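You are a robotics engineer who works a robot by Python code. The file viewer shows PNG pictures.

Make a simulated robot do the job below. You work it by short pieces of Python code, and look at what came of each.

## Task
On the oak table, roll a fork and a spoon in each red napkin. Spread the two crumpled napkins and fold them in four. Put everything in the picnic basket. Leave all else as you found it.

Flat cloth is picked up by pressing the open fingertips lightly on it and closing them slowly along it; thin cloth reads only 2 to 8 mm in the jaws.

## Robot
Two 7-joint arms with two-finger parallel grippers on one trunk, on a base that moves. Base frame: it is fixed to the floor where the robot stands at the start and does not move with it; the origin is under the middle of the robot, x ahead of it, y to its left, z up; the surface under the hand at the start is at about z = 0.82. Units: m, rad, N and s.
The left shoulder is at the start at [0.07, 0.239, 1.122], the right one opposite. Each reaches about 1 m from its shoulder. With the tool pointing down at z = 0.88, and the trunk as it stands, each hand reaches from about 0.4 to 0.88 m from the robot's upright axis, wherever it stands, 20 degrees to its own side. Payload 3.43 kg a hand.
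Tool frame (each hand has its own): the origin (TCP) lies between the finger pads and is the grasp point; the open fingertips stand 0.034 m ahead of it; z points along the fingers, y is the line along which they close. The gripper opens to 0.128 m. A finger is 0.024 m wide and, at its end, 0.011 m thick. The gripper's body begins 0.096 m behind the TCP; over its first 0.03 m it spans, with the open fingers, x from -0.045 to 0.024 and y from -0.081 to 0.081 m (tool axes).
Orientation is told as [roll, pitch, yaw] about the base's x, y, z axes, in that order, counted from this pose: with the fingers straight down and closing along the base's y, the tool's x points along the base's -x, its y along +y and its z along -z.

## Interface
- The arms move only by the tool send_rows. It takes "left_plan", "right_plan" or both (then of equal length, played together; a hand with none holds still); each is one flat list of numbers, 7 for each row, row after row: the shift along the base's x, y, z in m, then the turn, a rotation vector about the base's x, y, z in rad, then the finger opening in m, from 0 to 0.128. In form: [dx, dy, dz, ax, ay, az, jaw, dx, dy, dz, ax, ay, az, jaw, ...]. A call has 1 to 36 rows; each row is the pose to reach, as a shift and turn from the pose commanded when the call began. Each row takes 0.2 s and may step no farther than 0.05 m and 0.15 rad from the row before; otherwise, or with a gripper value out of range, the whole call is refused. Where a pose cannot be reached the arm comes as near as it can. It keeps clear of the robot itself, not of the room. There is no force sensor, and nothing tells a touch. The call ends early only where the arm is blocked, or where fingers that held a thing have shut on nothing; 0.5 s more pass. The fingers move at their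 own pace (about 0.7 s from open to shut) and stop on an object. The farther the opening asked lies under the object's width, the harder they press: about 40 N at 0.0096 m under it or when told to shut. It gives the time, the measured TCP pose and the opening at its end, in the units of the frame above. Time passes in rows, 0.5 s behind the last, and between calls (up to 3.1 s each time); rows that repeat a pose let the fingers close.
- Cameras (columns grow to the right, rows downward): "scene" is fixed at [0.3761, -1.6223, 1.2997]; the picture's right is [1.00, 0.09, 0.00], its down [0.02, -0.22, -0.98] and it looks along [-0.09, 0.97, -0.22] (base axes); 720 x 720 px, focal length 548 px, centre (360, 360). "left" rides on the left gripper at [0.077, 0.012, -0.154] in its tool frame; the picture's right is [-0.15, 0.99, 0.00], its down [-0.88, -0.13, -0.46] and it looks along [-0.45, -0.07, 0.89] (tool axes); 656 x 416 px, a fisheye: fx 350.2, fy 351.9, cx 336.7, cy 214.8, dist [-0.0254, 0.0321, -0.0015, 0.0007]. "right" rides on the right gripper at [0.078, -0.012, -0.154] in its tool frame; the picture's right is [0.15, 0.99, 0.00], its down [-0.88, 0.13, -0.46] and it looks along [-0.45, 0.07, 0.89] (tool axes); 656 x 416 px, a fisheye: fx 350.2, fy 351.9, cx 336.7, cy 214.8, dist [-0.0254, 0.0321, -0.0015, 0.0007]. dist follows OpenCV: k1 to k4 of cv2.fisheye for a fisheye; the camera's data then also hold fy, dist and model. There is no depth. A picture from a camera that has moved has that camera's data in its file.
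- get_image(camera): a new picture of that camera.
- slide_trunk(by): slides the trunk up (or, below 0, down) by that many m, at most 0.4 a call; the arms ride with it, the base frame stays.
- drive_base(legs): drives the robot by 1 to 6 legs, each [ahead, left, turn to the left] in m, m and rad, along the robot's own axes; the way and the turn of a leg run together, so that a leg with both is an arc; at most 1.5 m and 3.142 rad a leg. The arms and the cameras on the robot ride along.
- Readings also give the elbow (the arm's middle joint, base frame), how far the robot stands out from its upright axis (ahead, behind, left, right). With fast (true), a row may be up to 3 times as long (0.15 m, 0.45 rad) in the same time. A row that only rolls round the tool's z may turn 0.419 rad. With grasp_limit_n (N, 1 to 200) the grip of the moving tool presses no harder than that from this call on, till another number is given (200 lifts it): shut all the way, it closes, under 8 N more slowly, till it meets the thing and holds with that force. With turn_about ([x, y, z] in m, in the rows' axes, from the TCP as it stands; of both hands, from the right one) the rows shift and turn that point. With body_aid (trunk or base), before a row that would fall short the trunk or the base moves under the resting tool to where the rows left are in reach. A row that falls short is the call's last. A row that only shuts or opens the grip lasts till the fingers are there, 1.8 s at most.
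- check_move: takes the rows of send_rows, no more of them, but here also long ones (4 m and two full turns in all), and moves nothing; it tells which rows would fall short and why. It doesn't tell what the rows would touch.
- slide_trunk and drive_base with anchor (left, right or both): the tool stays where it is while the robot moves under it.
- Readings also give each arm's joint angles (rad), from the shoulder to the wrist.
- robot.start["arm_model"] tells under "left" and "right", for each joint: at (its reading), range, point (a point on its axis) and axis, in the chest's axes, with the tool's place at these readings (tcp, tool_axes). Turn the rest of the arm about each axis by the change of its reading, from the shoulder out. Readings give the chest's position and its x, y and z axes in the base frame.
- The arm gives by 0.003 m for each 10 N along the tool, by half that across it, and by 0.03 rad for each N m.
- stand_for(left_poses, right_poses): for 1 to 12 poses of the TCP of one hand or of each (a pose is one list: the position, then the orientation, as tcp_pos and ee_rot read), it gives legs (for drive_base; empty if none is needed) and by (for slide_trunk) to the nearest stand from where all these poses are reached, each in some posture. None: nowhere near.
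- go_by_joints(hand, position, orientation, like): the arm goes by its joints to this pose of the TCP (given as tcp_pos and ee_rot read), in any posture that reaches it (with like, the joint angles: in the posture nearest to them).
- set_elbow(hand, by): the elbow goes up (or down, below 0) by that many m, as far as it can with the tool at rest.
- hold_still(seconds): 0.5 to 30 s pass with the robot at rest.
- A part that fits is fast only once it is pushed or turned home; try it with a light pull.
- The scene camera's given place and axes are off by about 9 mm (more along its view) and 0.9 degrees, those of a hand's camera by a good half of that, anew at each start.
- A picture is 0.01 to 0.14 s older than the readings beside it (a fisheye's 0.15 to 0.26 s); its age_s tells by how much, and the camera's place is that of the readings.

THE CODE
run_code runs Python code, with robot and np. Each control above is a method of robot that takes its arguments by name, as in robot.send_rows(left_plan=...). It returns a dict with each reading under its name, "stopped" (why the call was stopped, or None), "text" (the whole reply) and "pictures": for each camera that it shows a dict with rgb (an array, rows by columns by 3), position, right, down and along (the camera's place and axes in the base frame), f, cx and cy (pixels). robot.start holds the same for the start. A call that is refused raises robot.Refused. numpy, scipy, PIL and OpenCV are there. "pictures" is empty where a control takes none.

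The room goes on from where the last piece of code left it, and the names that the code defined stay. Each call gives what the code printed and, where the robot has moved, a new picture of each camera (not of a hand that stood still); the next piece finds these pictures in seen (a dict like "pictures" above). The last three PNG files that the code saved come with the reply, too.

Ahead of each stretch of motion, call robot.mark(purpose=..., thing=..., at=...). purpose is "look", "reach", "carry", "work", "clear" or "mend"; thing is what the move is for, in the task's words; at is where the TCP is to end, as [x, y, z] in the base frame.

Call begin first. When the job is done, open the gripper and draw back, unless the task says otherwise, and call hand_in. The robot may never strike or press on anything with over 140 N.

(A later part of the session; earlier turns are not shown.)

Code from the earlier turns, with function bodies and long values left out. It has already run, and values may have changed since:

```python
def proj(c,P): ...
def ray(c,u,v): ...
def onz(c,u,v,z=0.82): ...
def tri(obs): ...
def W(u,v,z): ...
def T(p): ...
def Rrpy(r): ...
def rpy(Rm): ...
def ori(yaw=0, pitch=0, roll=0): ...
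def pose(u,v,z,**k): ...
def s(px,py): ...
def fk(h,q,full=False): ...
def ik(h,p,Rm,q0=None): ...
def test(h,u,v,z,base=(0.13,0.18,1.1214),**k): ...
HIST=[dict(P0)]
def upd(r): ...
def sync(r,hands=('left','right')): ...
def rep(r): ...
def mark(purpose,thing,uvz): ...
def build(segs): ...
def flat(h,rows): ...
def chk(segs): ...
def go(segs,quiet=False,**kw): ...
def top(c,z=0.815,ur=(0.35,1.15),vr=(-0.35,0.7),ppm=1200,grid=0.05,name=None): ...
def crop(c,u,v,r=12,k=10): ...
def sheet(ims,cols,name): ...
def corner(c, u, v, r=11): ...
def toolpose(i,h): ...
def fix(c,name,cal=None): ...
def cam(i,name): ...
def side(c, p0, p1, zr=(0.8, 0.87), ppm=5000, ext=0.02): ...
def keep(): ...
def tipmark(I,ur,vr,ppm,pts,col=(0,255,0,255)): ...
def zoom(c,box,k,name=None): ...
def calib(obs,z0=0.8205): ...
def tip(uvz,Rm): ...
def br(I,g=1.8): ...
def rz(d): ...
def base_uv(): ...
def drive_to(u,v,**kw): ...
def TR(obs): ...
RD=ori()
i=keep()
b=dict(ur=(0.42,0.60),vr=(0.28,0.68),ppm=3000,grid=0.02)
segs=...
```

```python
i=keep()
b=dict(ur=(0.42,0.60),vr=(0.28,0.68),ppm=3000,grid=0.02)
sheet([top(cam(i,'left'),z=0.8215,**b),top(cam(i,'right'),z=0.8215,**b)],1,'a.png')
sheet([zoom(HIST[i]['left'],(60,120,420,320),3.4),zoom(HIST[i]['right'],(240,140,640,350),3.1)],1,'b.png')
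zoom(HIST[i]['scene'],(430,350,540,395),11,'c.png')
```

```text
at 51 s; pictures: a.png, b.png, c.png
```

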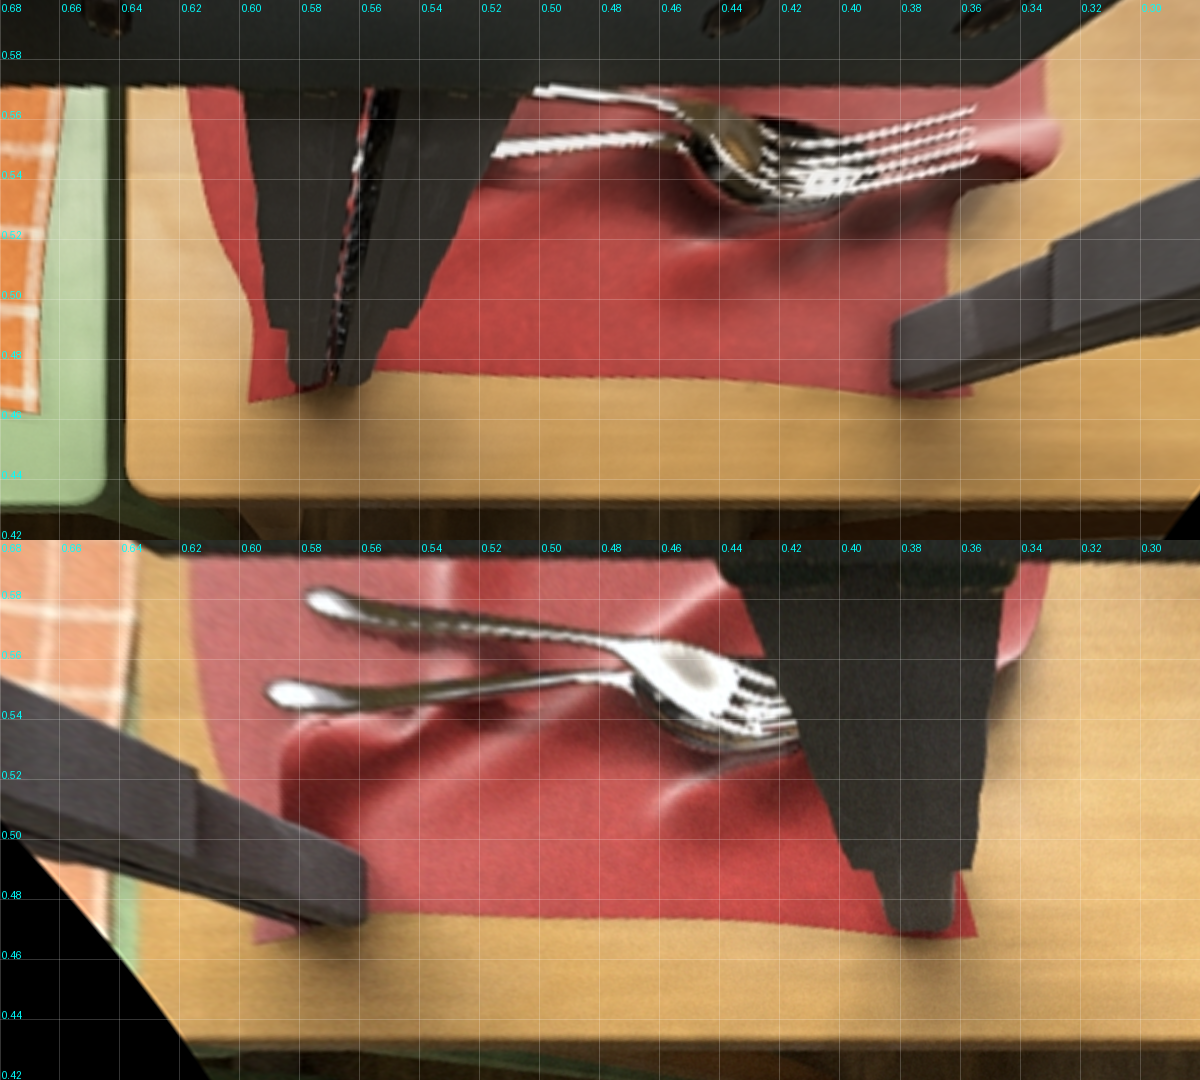

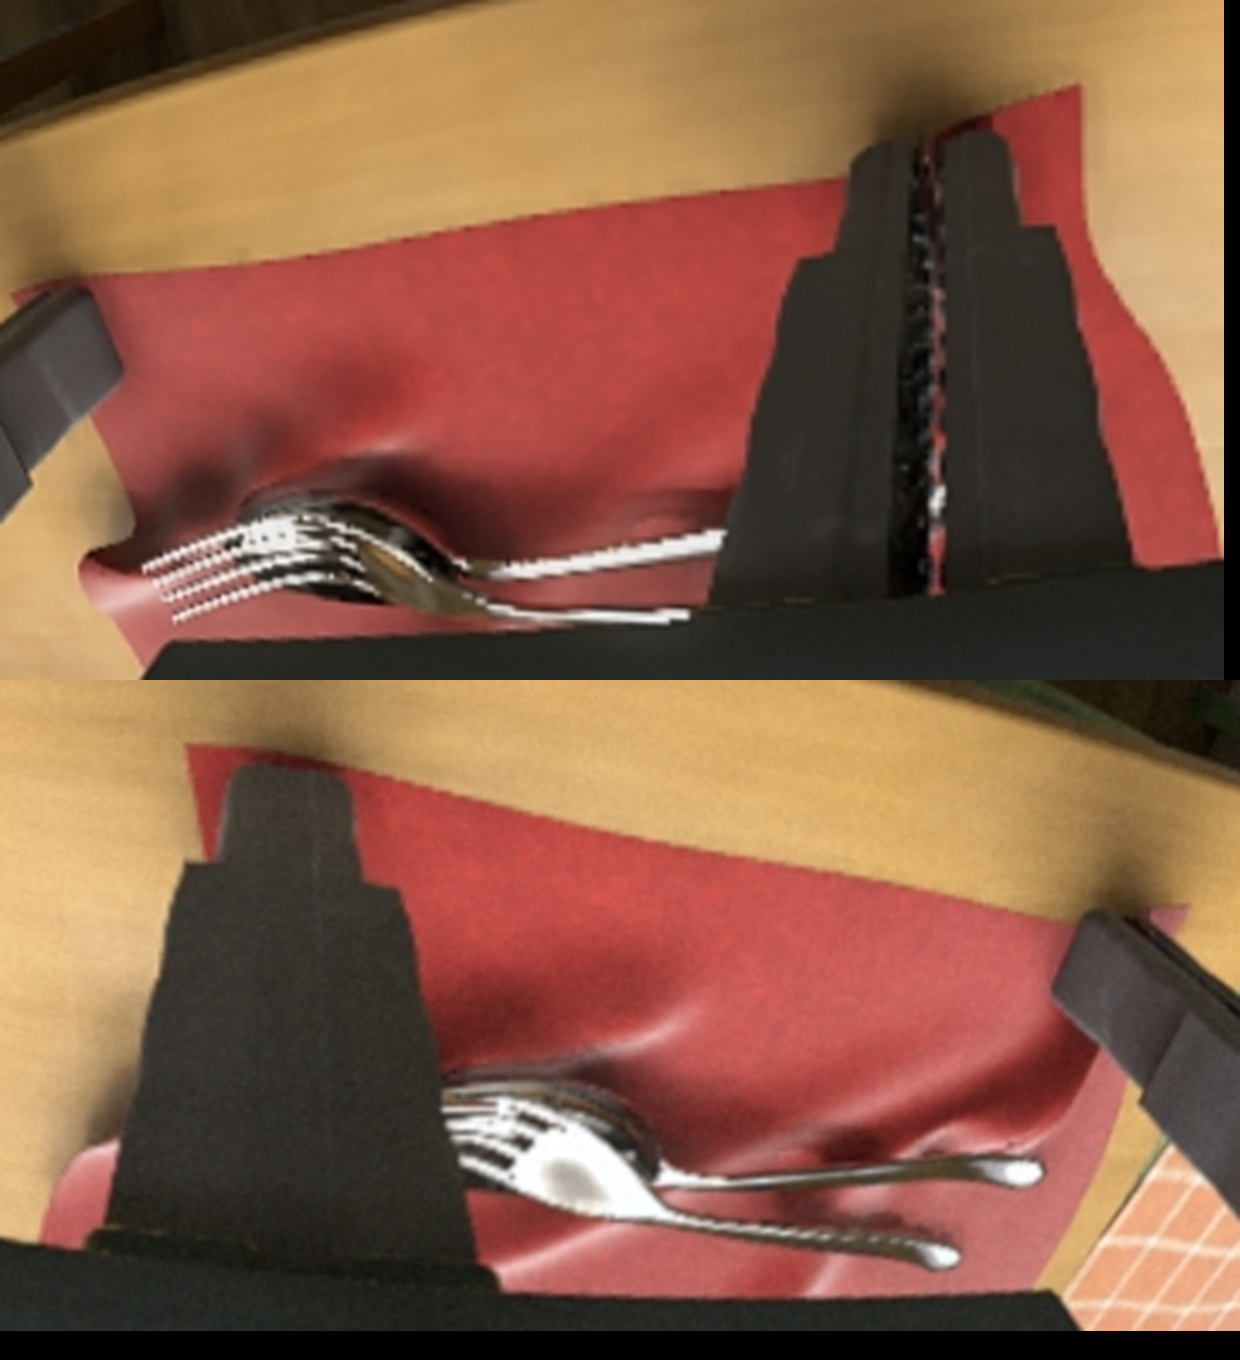

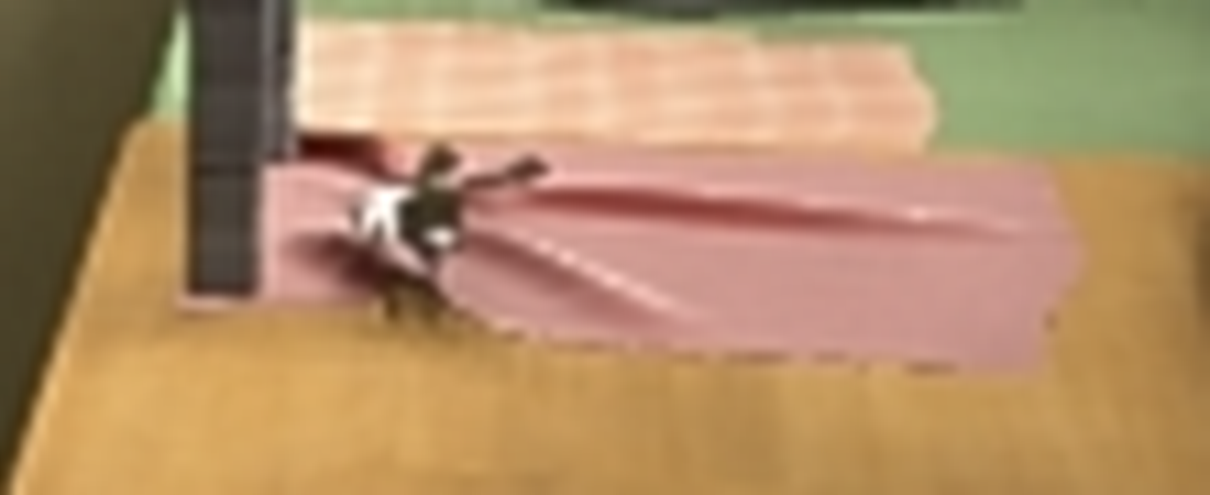

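```python
RLl=ori(roll=-15)
mark('mend','left red napkin',(0.483,0.409,0.853))
segs=[dict(left=(tip((0.483,0.571,0.827),ori(roll=-6)),ori(roll=-6),None),right=((0.481,0.374,0.866),None,0.0),step=0.02),
      dict(left=(tip((0.483,0.571,0.828),RLl),RLl,None),right=((0.483,0.398,0.866),None,0.06),n=3),
      dict(right=((0.483,0.398,0.853),None,None),step=0.007),
      dict(right=(None,None,None)),
      dict(left=(tip((0.483,0.549,0.828),RLl),RLl,None),right=((0.483,0.410,0.853),None,0.0),n=9)]
c=chk(segs)
if 'every row' in c['text']: r=go(segs)
```

```text
16 rows: every row is in reach
t 54.2 stopped: None
left uvz [0.4838 0.5575 0.8604] err mm [ 0.8 -0.3 -0.4] rot err [ 0.005 -0.002  0.   ] jaw 0.0026 q [ 1.52  0.67 -1.59  2.12 -1.6   1.3  -1.7 ]
right uvz [0.4828 0.4094 0.8549] err mm [-0.2 -0.6  1.9] rot err [ 0.    -0.004  0.   ] jaw 0.002 q [ 1.54  0.45 -1.6   2.03 -1.63  1.54 -1.55]
at 54 s; pictures: scene, right, left
```

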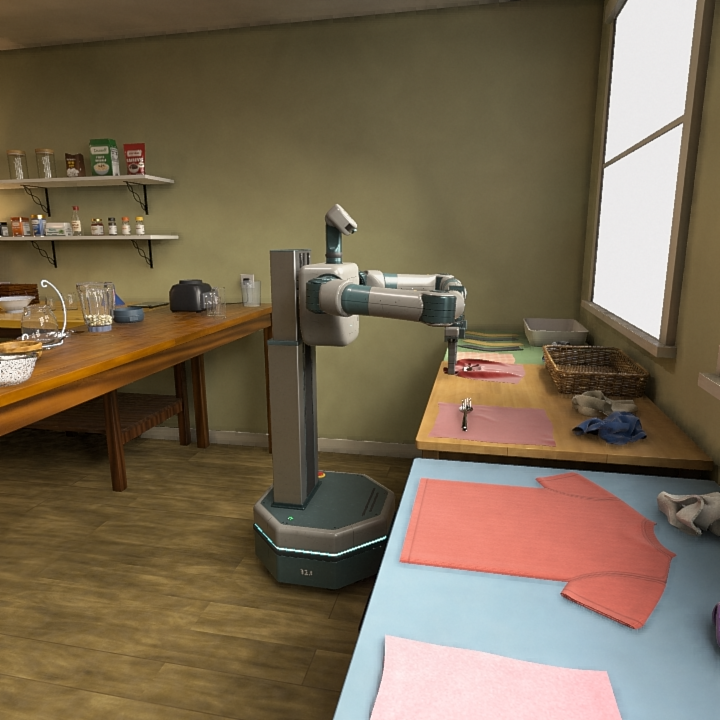

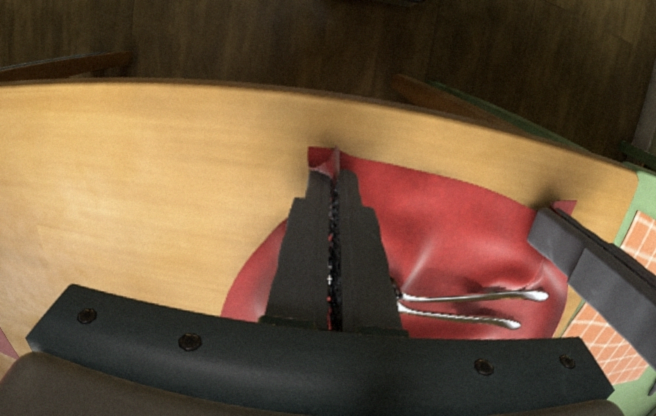

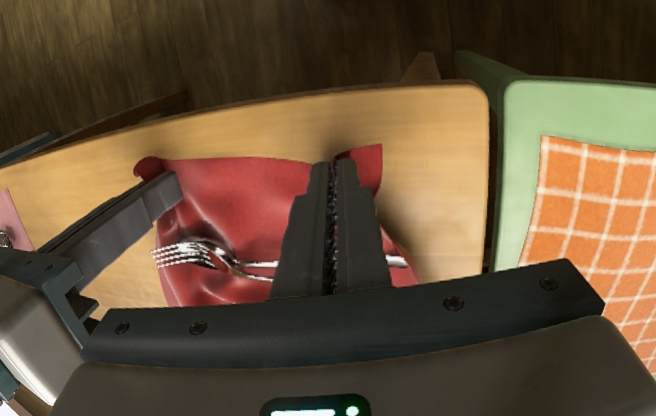

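```python
i=keep()
b=dict(ur=(0.42,0.62),vr=(0.28,0.68),ppm=3000,grid=0.02)
sheet([top(cam(i,'left'),z=0.825,**b),top(cam(i,'right'),z=0.825,**b)],1,'a.png')
sheet([zoom(HIST[i]['left'],(110,120,450,320),3.4),zoom(HIST[i]['right'],(210,130,600,350),3.0)],1,'b.png')
zoom(HIST[i]['scene'],(430,350,540,395),11,'c.png')
```

```text
at 54 s; pictures: a.png, b.png, c.png
```

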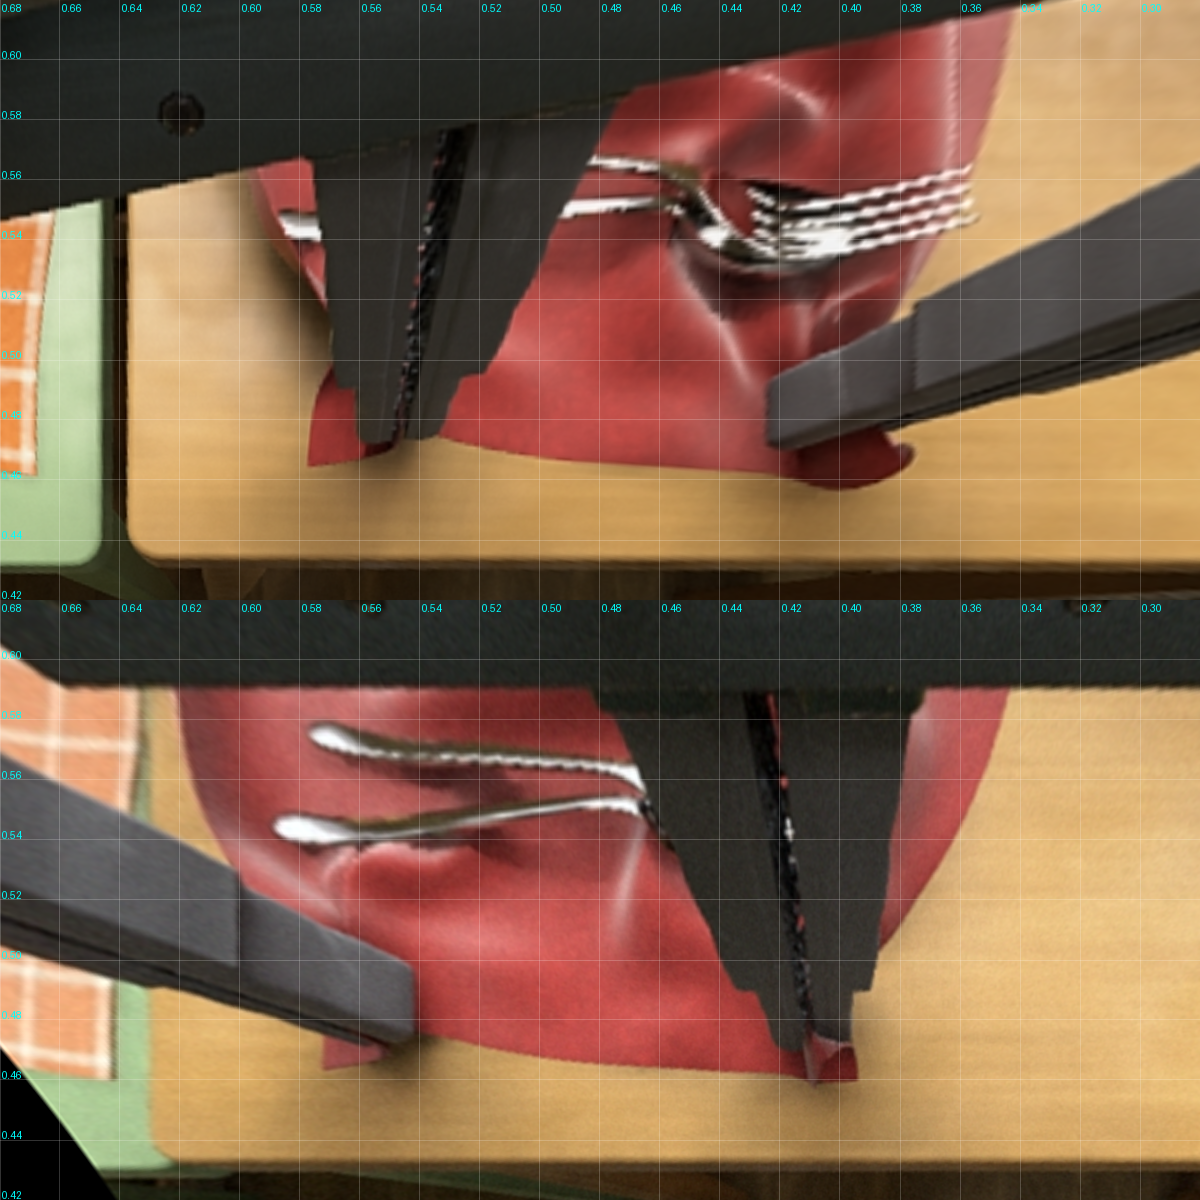

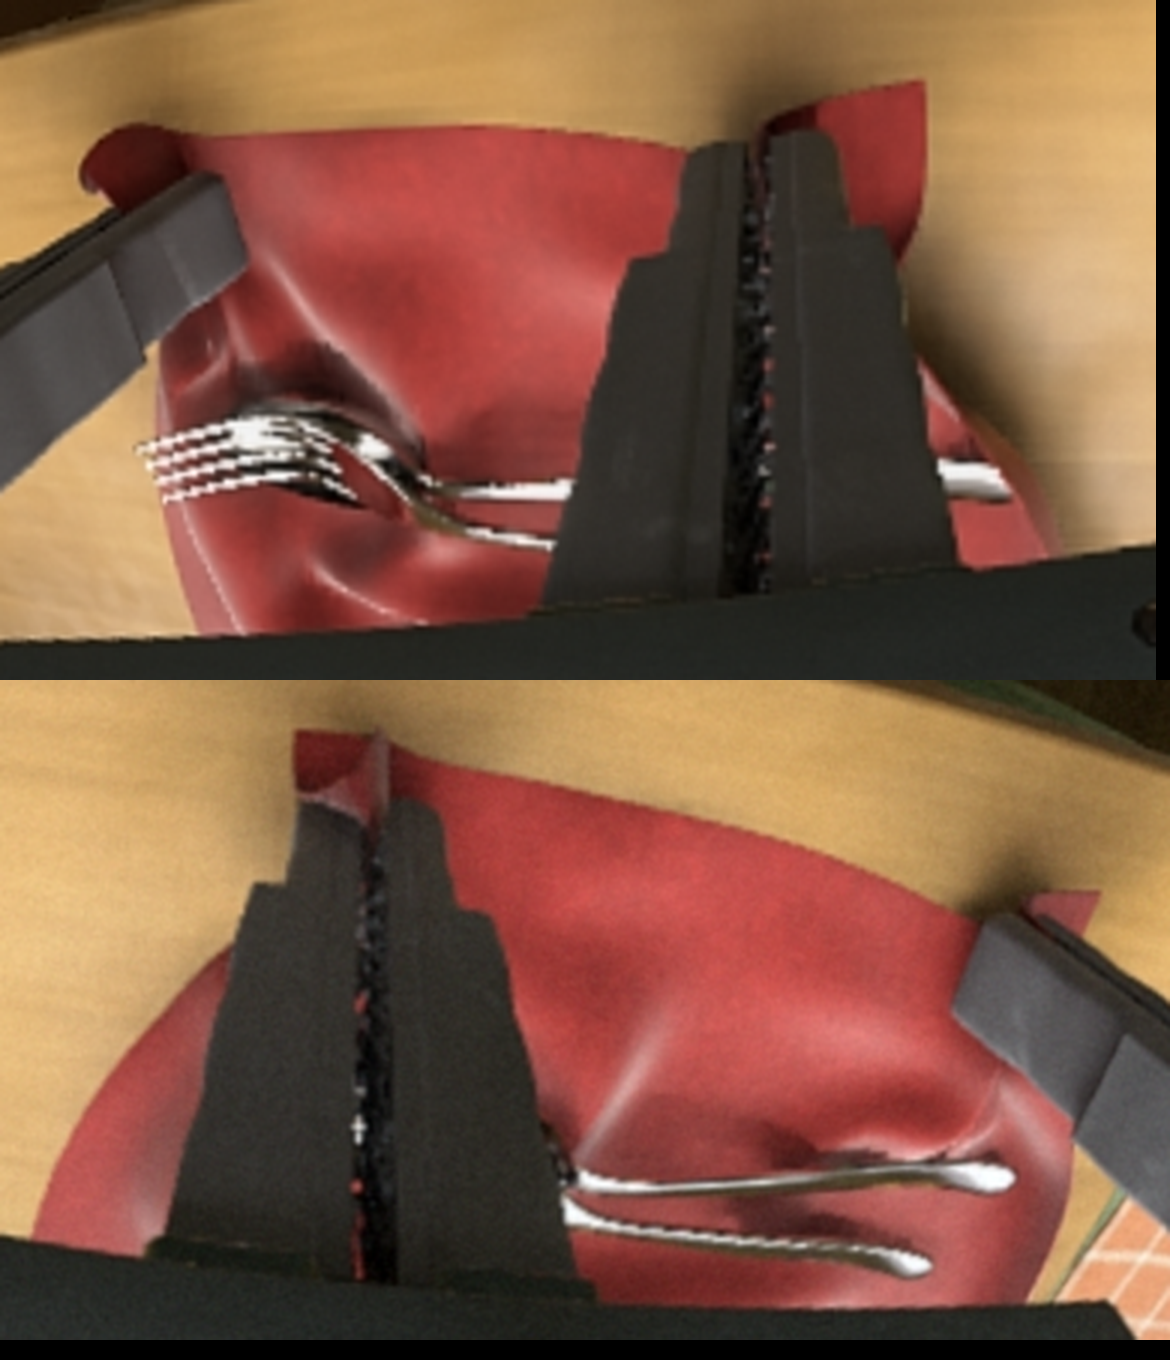

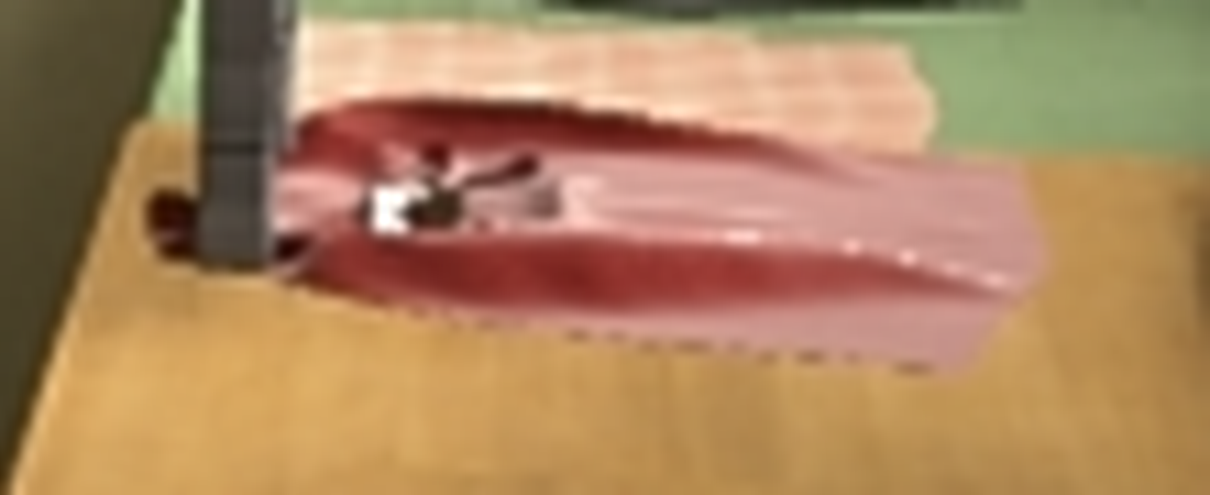

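```python
mark('mend','left red napkin',(0.483,0.58,0.853))
segs=[dict(left=((0.483,0.547,0.858),RD,None),right=((0.482,0.360,0.853),None,0.062),n=7),
      dict(left=((0.483,0.547,0.853),RD,None),n=2),
      dict(left=((0.483,0.583,0.853),RD,0.07),n=7),
      dict(left=((0.483,0.583,0.875),RD,0.07),right=((0.482,0.360,0.875),None,0.062),step=0.012),
      dict(left=((0.50,0.60,0.93),ori(yaw=90),0.05),right=((0.50,0.345,0.93),ori(yaw=-90),0.05))]
c=chk(segs)
if 'every row' in c['text']: r=go(segs)
```

```text
30 rows: every row is in reach
t 61.0 stopped: None
left uvz [0.5002 0.5997 0.9302] err mm [ 0.2 -0.3  0.2] rot err [ 0.     0.004 -0.001] jaw 0.0502 q [ 1.76  0.61 -1.66  2.04 -1.43  1.52 -0.16]
right uvz [0.5    0.344  0.9299] err mm [ 0.  -1.  -0.1] rot err [-0.     0.003  0.   ] jaw 0.0505 q [ 1.69  0.6  -1.57  2.04 -1.46  1.59 -0.13]
at 61 s; pictures: scene, right, left
```

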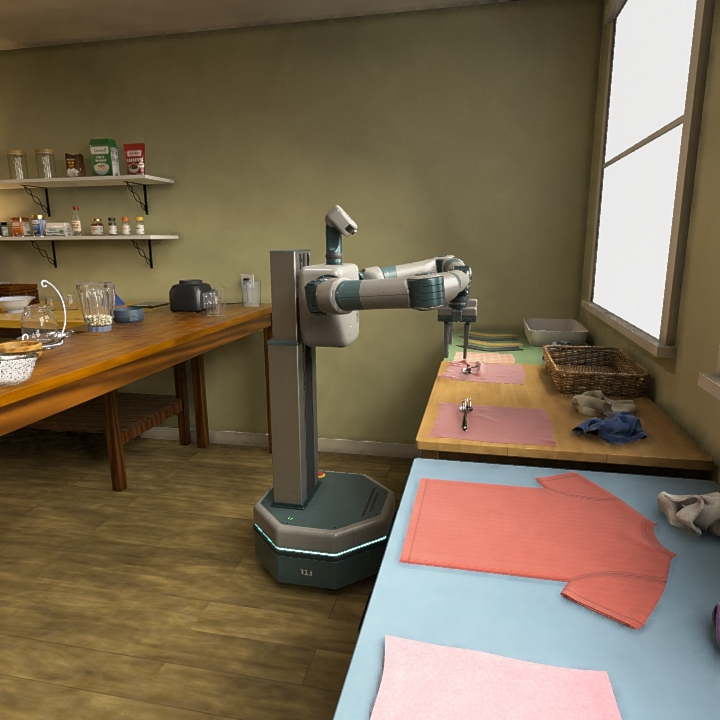

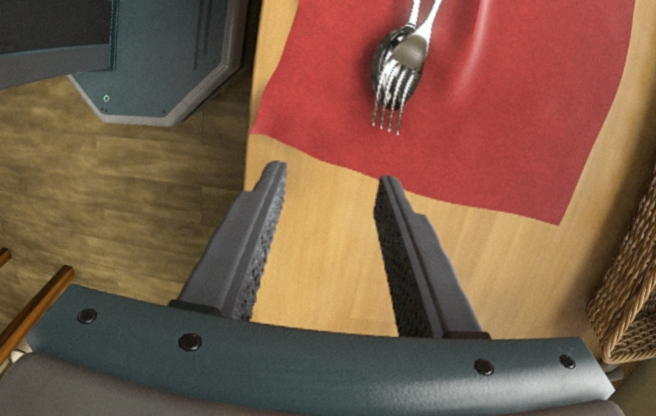

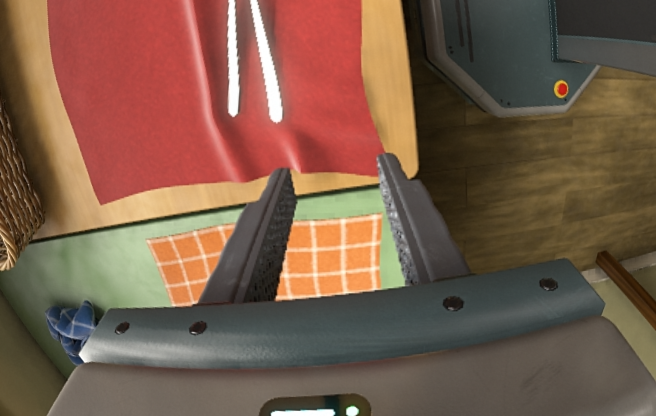

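```python
i=keep()
b=dict(ur=(0.41,0.80),vr=(0.27,0.68),ppm=1700,grid=0.02)
sheet([top(cam(i,'left'),z=0.8215,**b),top(cam(i,'right'),z=0.8215,**b)],2,'a.png')
zoom(HIST[i]['scene'],(430,350,540,395),11,'c.png')
```

```text
at 61 s; pictures: a.png, c.png
```

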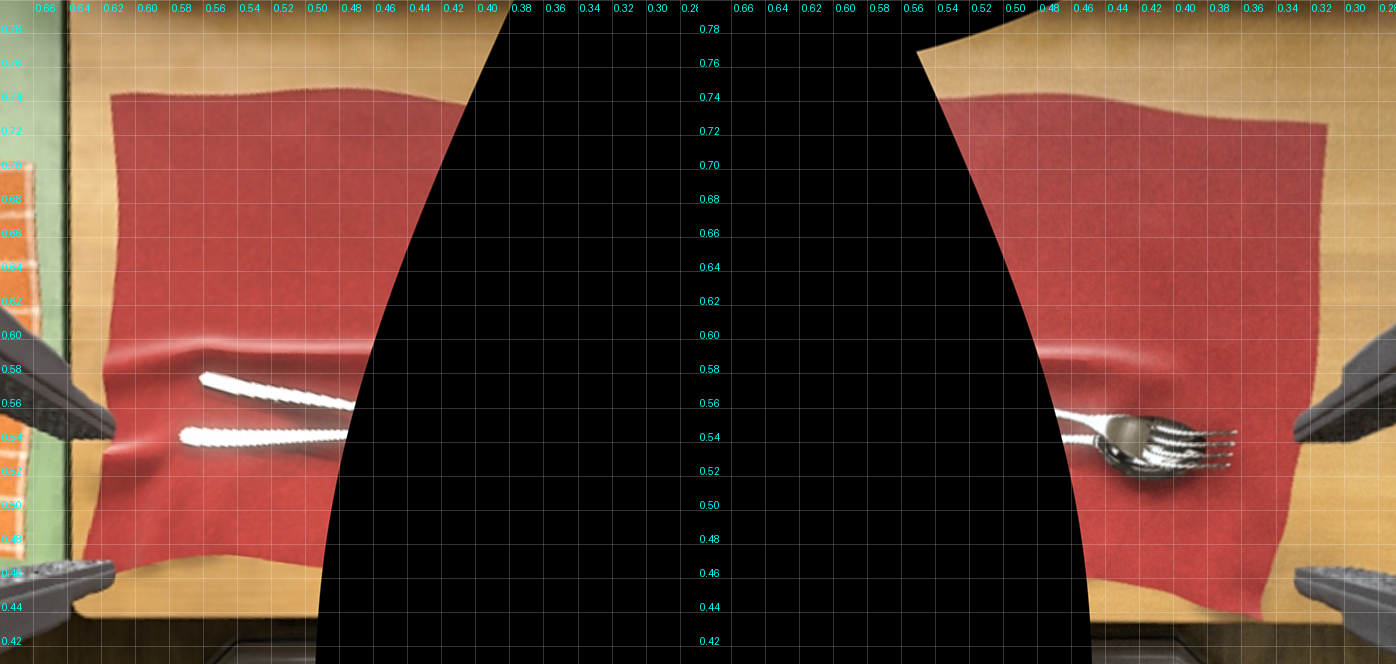

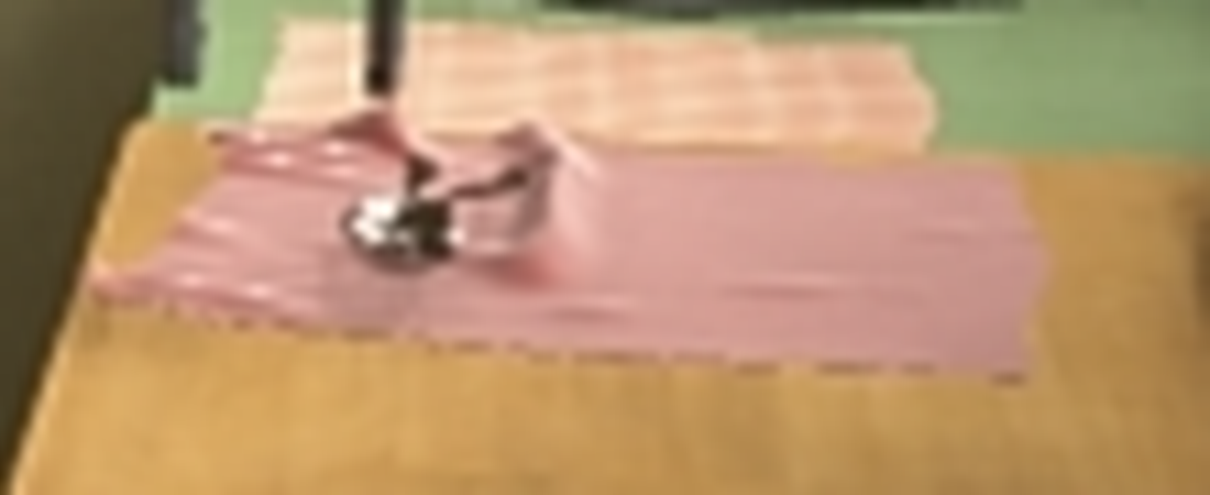

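```python
RYL=ori(yaw=90); RYR=ori(yaw=-90)
mark('reach','left red napkin',(0.506,0.598,0.853))
segs=[dict(left=((0.5055,0.598,0.875),RYL,0.054),right=((0.480,0.366,0.875),RYR,0.054),step=0.03),
      dict(left=((0.5055,0.598,0.853),None,None),right=((0.480,0.366,0.853),None,None),step=0.008),
      dict(left=(None,None,None),right=(None,None,None)),
      dict(left=((0.530,0.598,0.853),None,0.0),right=((0.5045,0.366,0.853),None,0.0),n=8)]
c=chk(segs)
if 'every row' in c['text']: r=go(segs)
```

```text
15 rows: every row is in reach
t 64.9 stopped: None
left uvz [0.5299 0.5972 0.8549] err mm [-0.1 -0.8  1.9] rot err [-0.002  0.004 -0.003] jaw 0.0023 q [ 1.64  0.58 -1.72  1.95 -1.56  1.44 -0.22]
right uvz [0.5045 0.3659 0.8549] err mm [ 0.  -0.1  1.9] rot err [0.002 0.003 0.001] jaw 0.0023 q [ 1.57  0.54 -1.64  2.01 -1.6   1.51 -0.1 ]
at 65 s; pictures: scene, right, left
```

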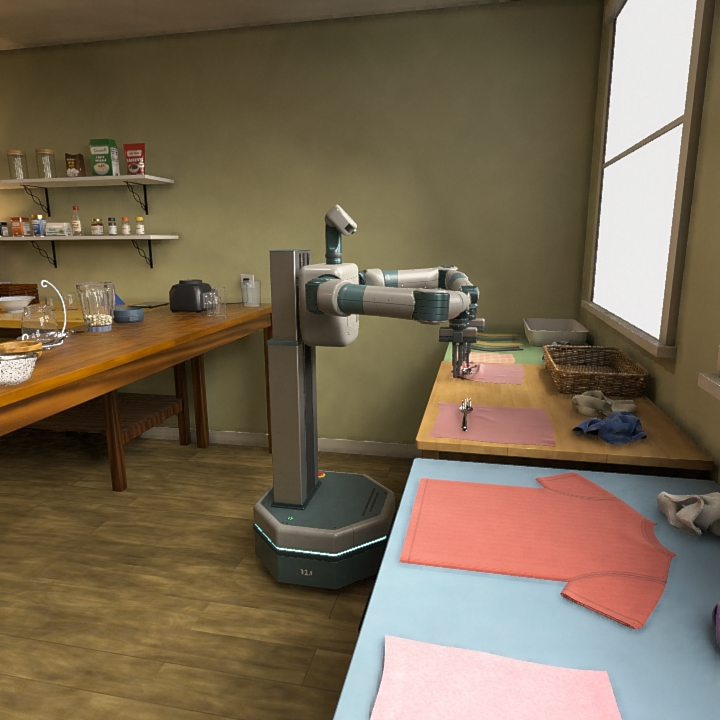

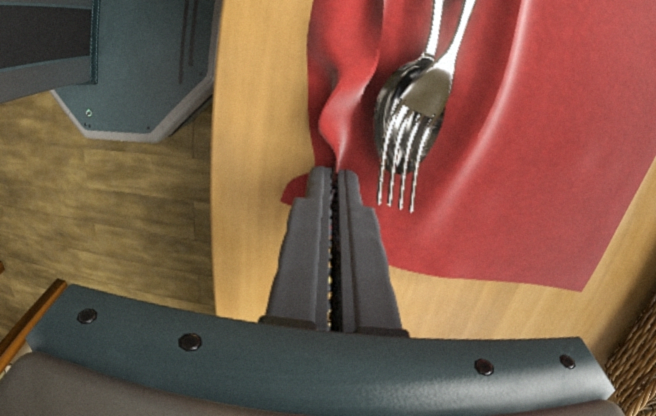

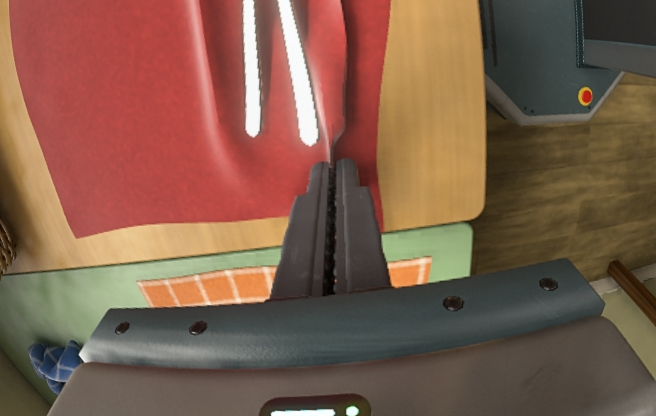

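```python
i=keep()
def Y(h,pitch=0,roll=0): return ori(yaw=90 if h=='left' else -90,pitch=pitch,roll=roll)
def both(l,r_,pitch,jaw=None,**k):
    a,b=Y('left',pitch),Y('right',pitch)
    return dict(left=(tip(l,a),a,jaw),right=(tip(r_,b),b,jaw),**k)
mark('work','left red napkin',(0.61,0.6,0.875))
segs=[both((0.535,0.598,0.835),(0.508,0.366,0.837),5,n=2),
      both((0.548,0.599,0.850),(0.520,0.365,0.855),18,n=3),
      both((0.566,0.599,0.857),(0.543,0.364,0.865),34,n=3),
      both((0.585,0.599,0.855),(0.568,0.364,0.863),48,n=3)]
c=chk(segs)
if 'every row' in c['text']: r=go(segs)
```

```text
11 rows: every row is in reach
t 69.1 stopped: None
left uvz [0.6099 0.5988 0.8775] err mm [-0.4 -0.2 -0.3] rot err [ 0.005  0.002 -0.001] jaw 0.0023 q [ 1.65  0.1  -2.22  0.7  -0.63  1.99 -1.08]
right uvz [0.5936 0.3635 0.8856] err mm [ 0.4 -0.5 -0.2] rot err [-0.002 -0.005  0.   ] jaw 0.0023 q [ 1.61  0.15 -1.95  0.82 -0.78  2.   -0.89]
at 69 s; pictures: scene, right, left
```

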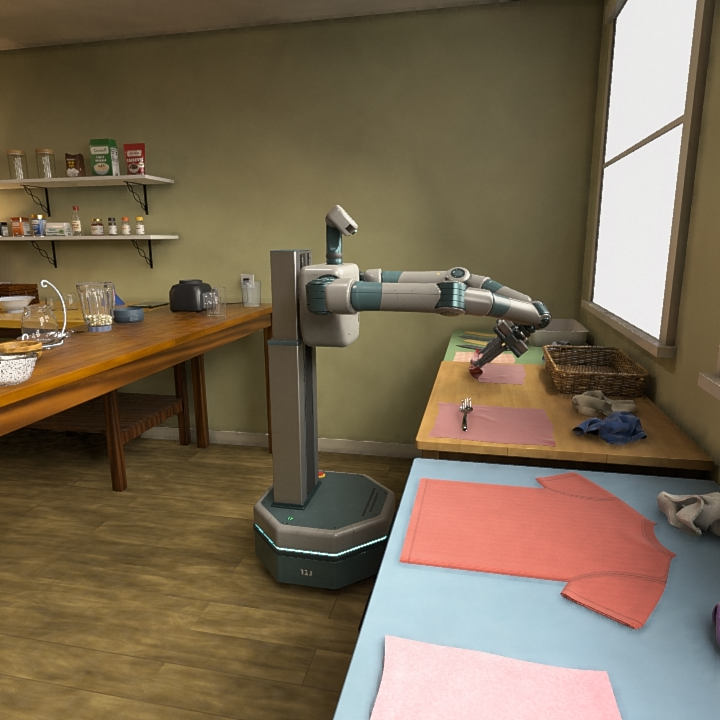

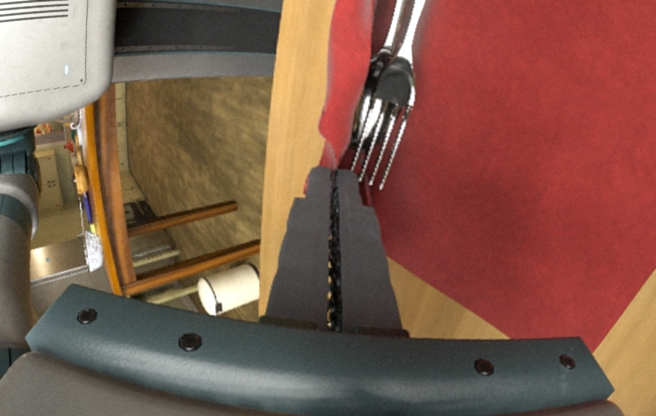

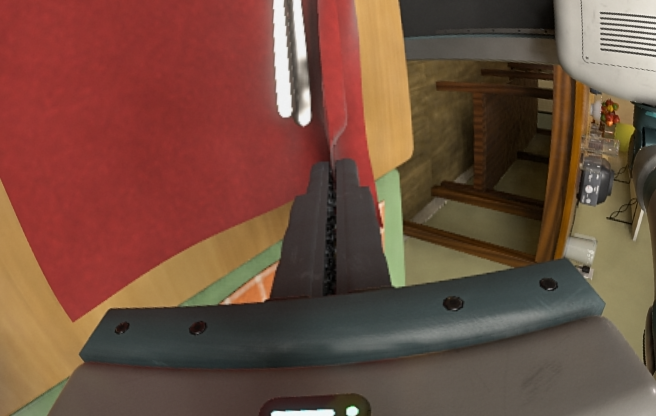

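```python
i=keep()
b=dict(ur=(0.48,0.78),vr=(0.29,0.66),ppm=1900,grid=0.02)
sheet([top(cam(i,'left'),z=0.828,**b),top(cam(i,'right'),z=0.835,**b)],2,'a.png')
sheet([zoom(HIST[i]['left'],(240,0,420,260),3.4),zoom(HIST[i]['right'],(280,0,460,260),3.4)],2,'b.png')
# side view from the scene camera on the plane v=0.38
side(cam(i,'scene'),(0.48,0.38),(0.76,0.38),zr=(0.79,0.92),ppm=4000).save('c.png')
```

```text
at 69 s; pictures: a.png, b.png, c.png
```

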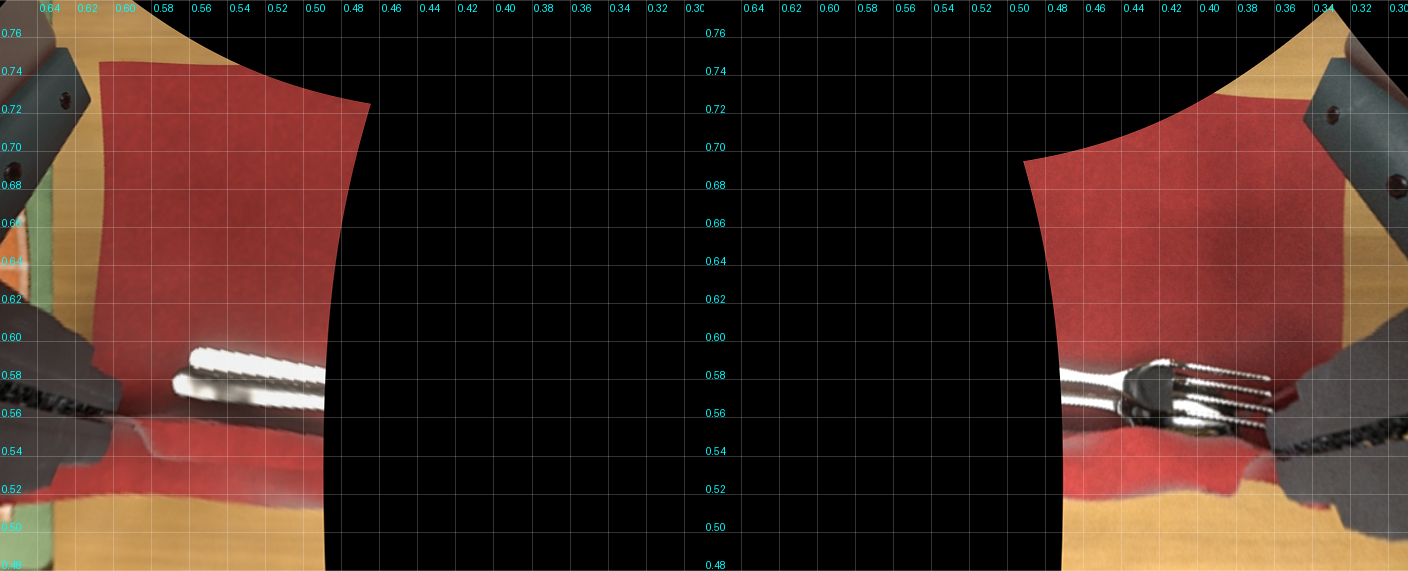

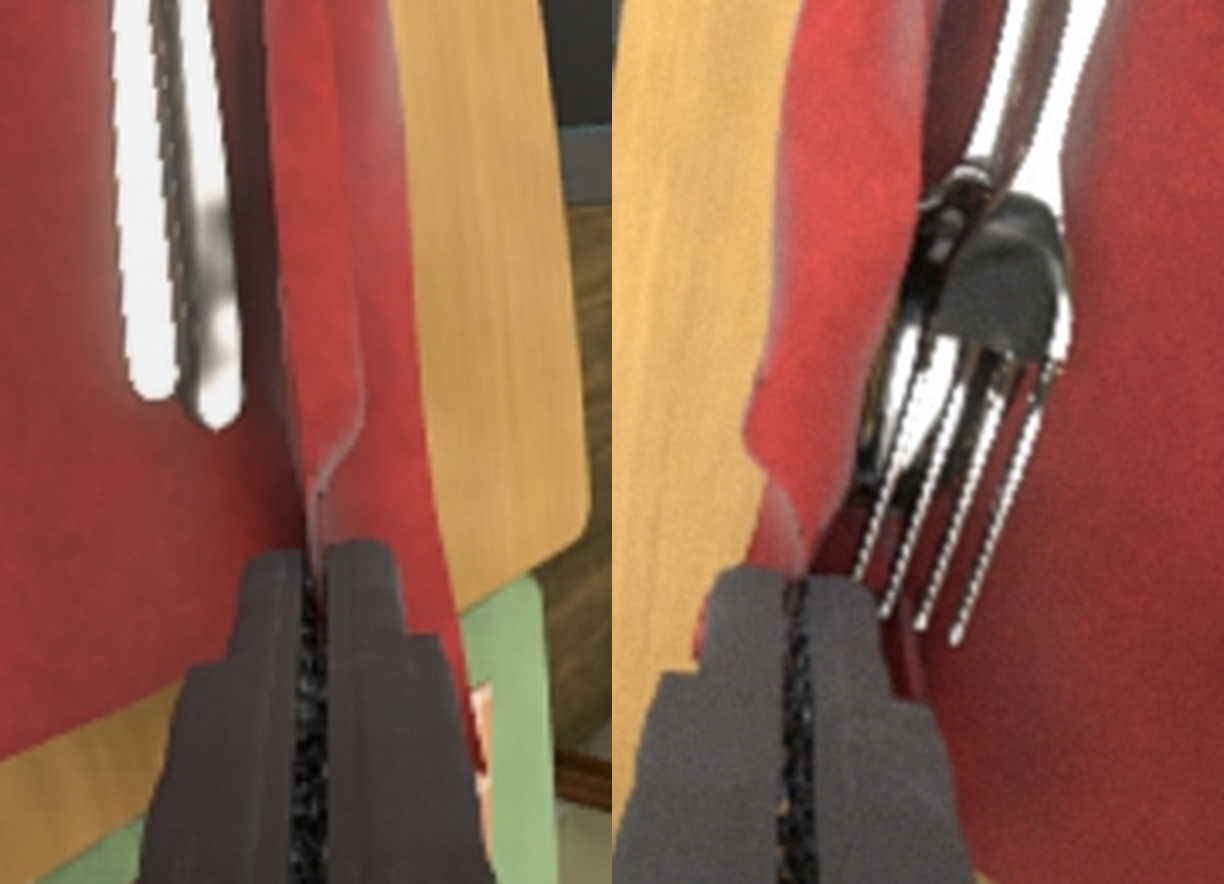

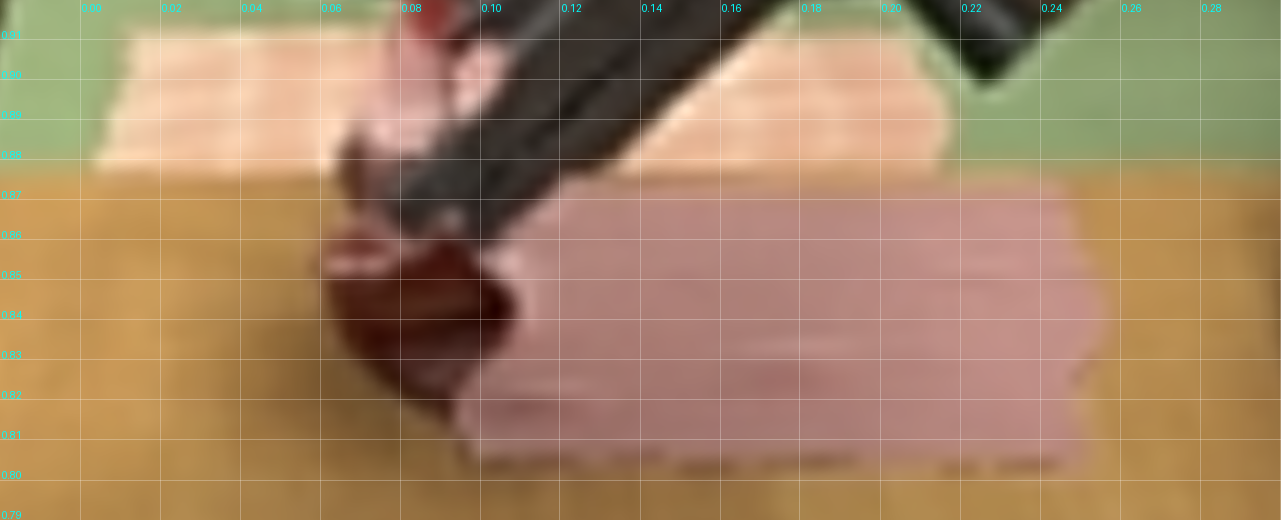

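```python
segs=[both((0.606,0.597,0.844),(0.587,0.359,0.857),44,n=3),
      both((0.609,0.597,0.845),(0.590,0.359,0.859),43,0.016,n=2)]
s2=[both((0.635,0.597,0.868),(0.616,0.359,0.882),33,0.024,n=3),
      both((0.70,0.59,0.90),(0.685,0.35,0.90),0,0.056)]
c=chk(segs+s2)
if 'every row' in c['text']:
    r=go(segs,quiet=True); mark('reach','left red napkin',(0.70,0.59,0.934)); r=go(s2)
```

```text
13 rows: every row is in reach
t 74.2 stopped: None
left uvz [0.7    0.5899 0.9335] err mm [ 0.  -0.1 -0.5] rot err [-0.002  0.005 -0.001] jaw 0.0564 q [ 1.97  0.28 -2.18  1.26 -1.03  1.26 -0.8 ]
right uvz [0.6847 0.3495 0.934 ] err mm [-0.3 -0.5  0. ] rot err [-0.     0.004  0.   ] jaw 0.0564 q [ 1.9   0.34 -2.    1.34 -1.19  1.35 -0.69]
at 74 s; pictures: scene, right, left
```

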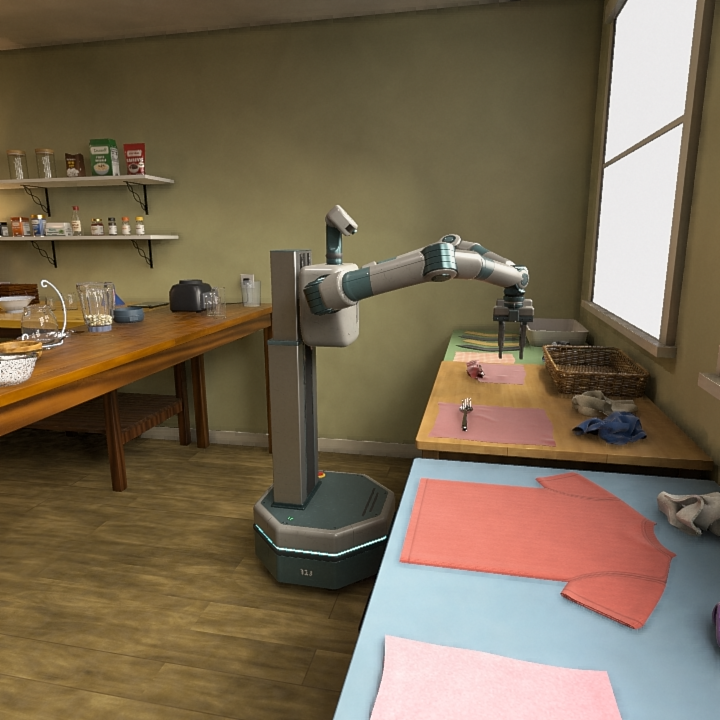

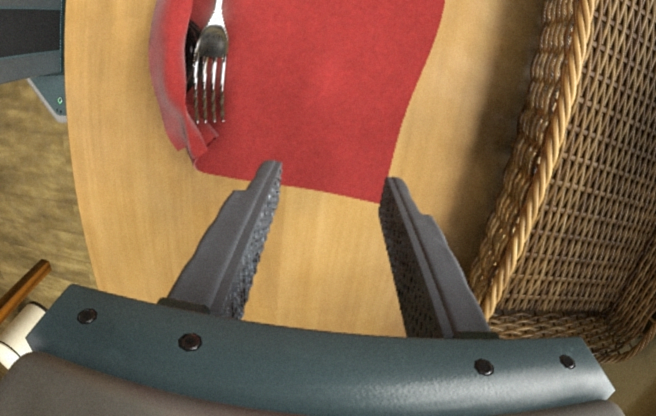

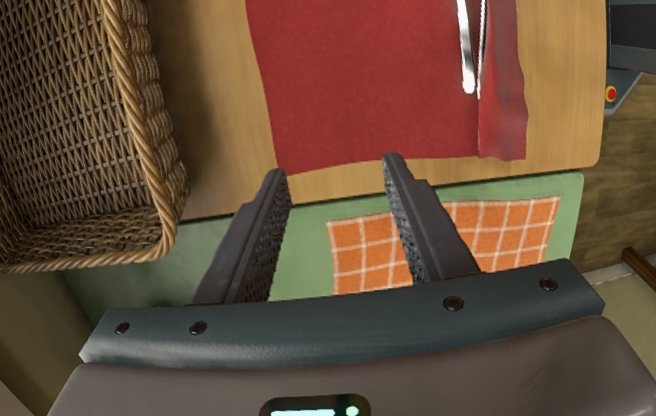

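```python
i=keep()
b=dict(ur=(0.48,0.78),vr=(0.29,0.66),ppm=1900,grid=0.02)
sheet([top(cam(i,'left'),z=0.828,**b),top(cam(i,'right'),z=0.835,**b)],2,'a.png')
sheet([zoom(HIST[i]['left'],(420,0,560,190),4.6),zoom(HIST[i]['right'],(125,0,265,190),4.6)],2,'b.png')
side(cam(i,'scene'),(0.48,0.34),(0.76,0.34),zr=(0.79,0.92),ppm=4000).save('c.png')
```

```text
at 74 s; pictures: a.png, b.png, c.png
```

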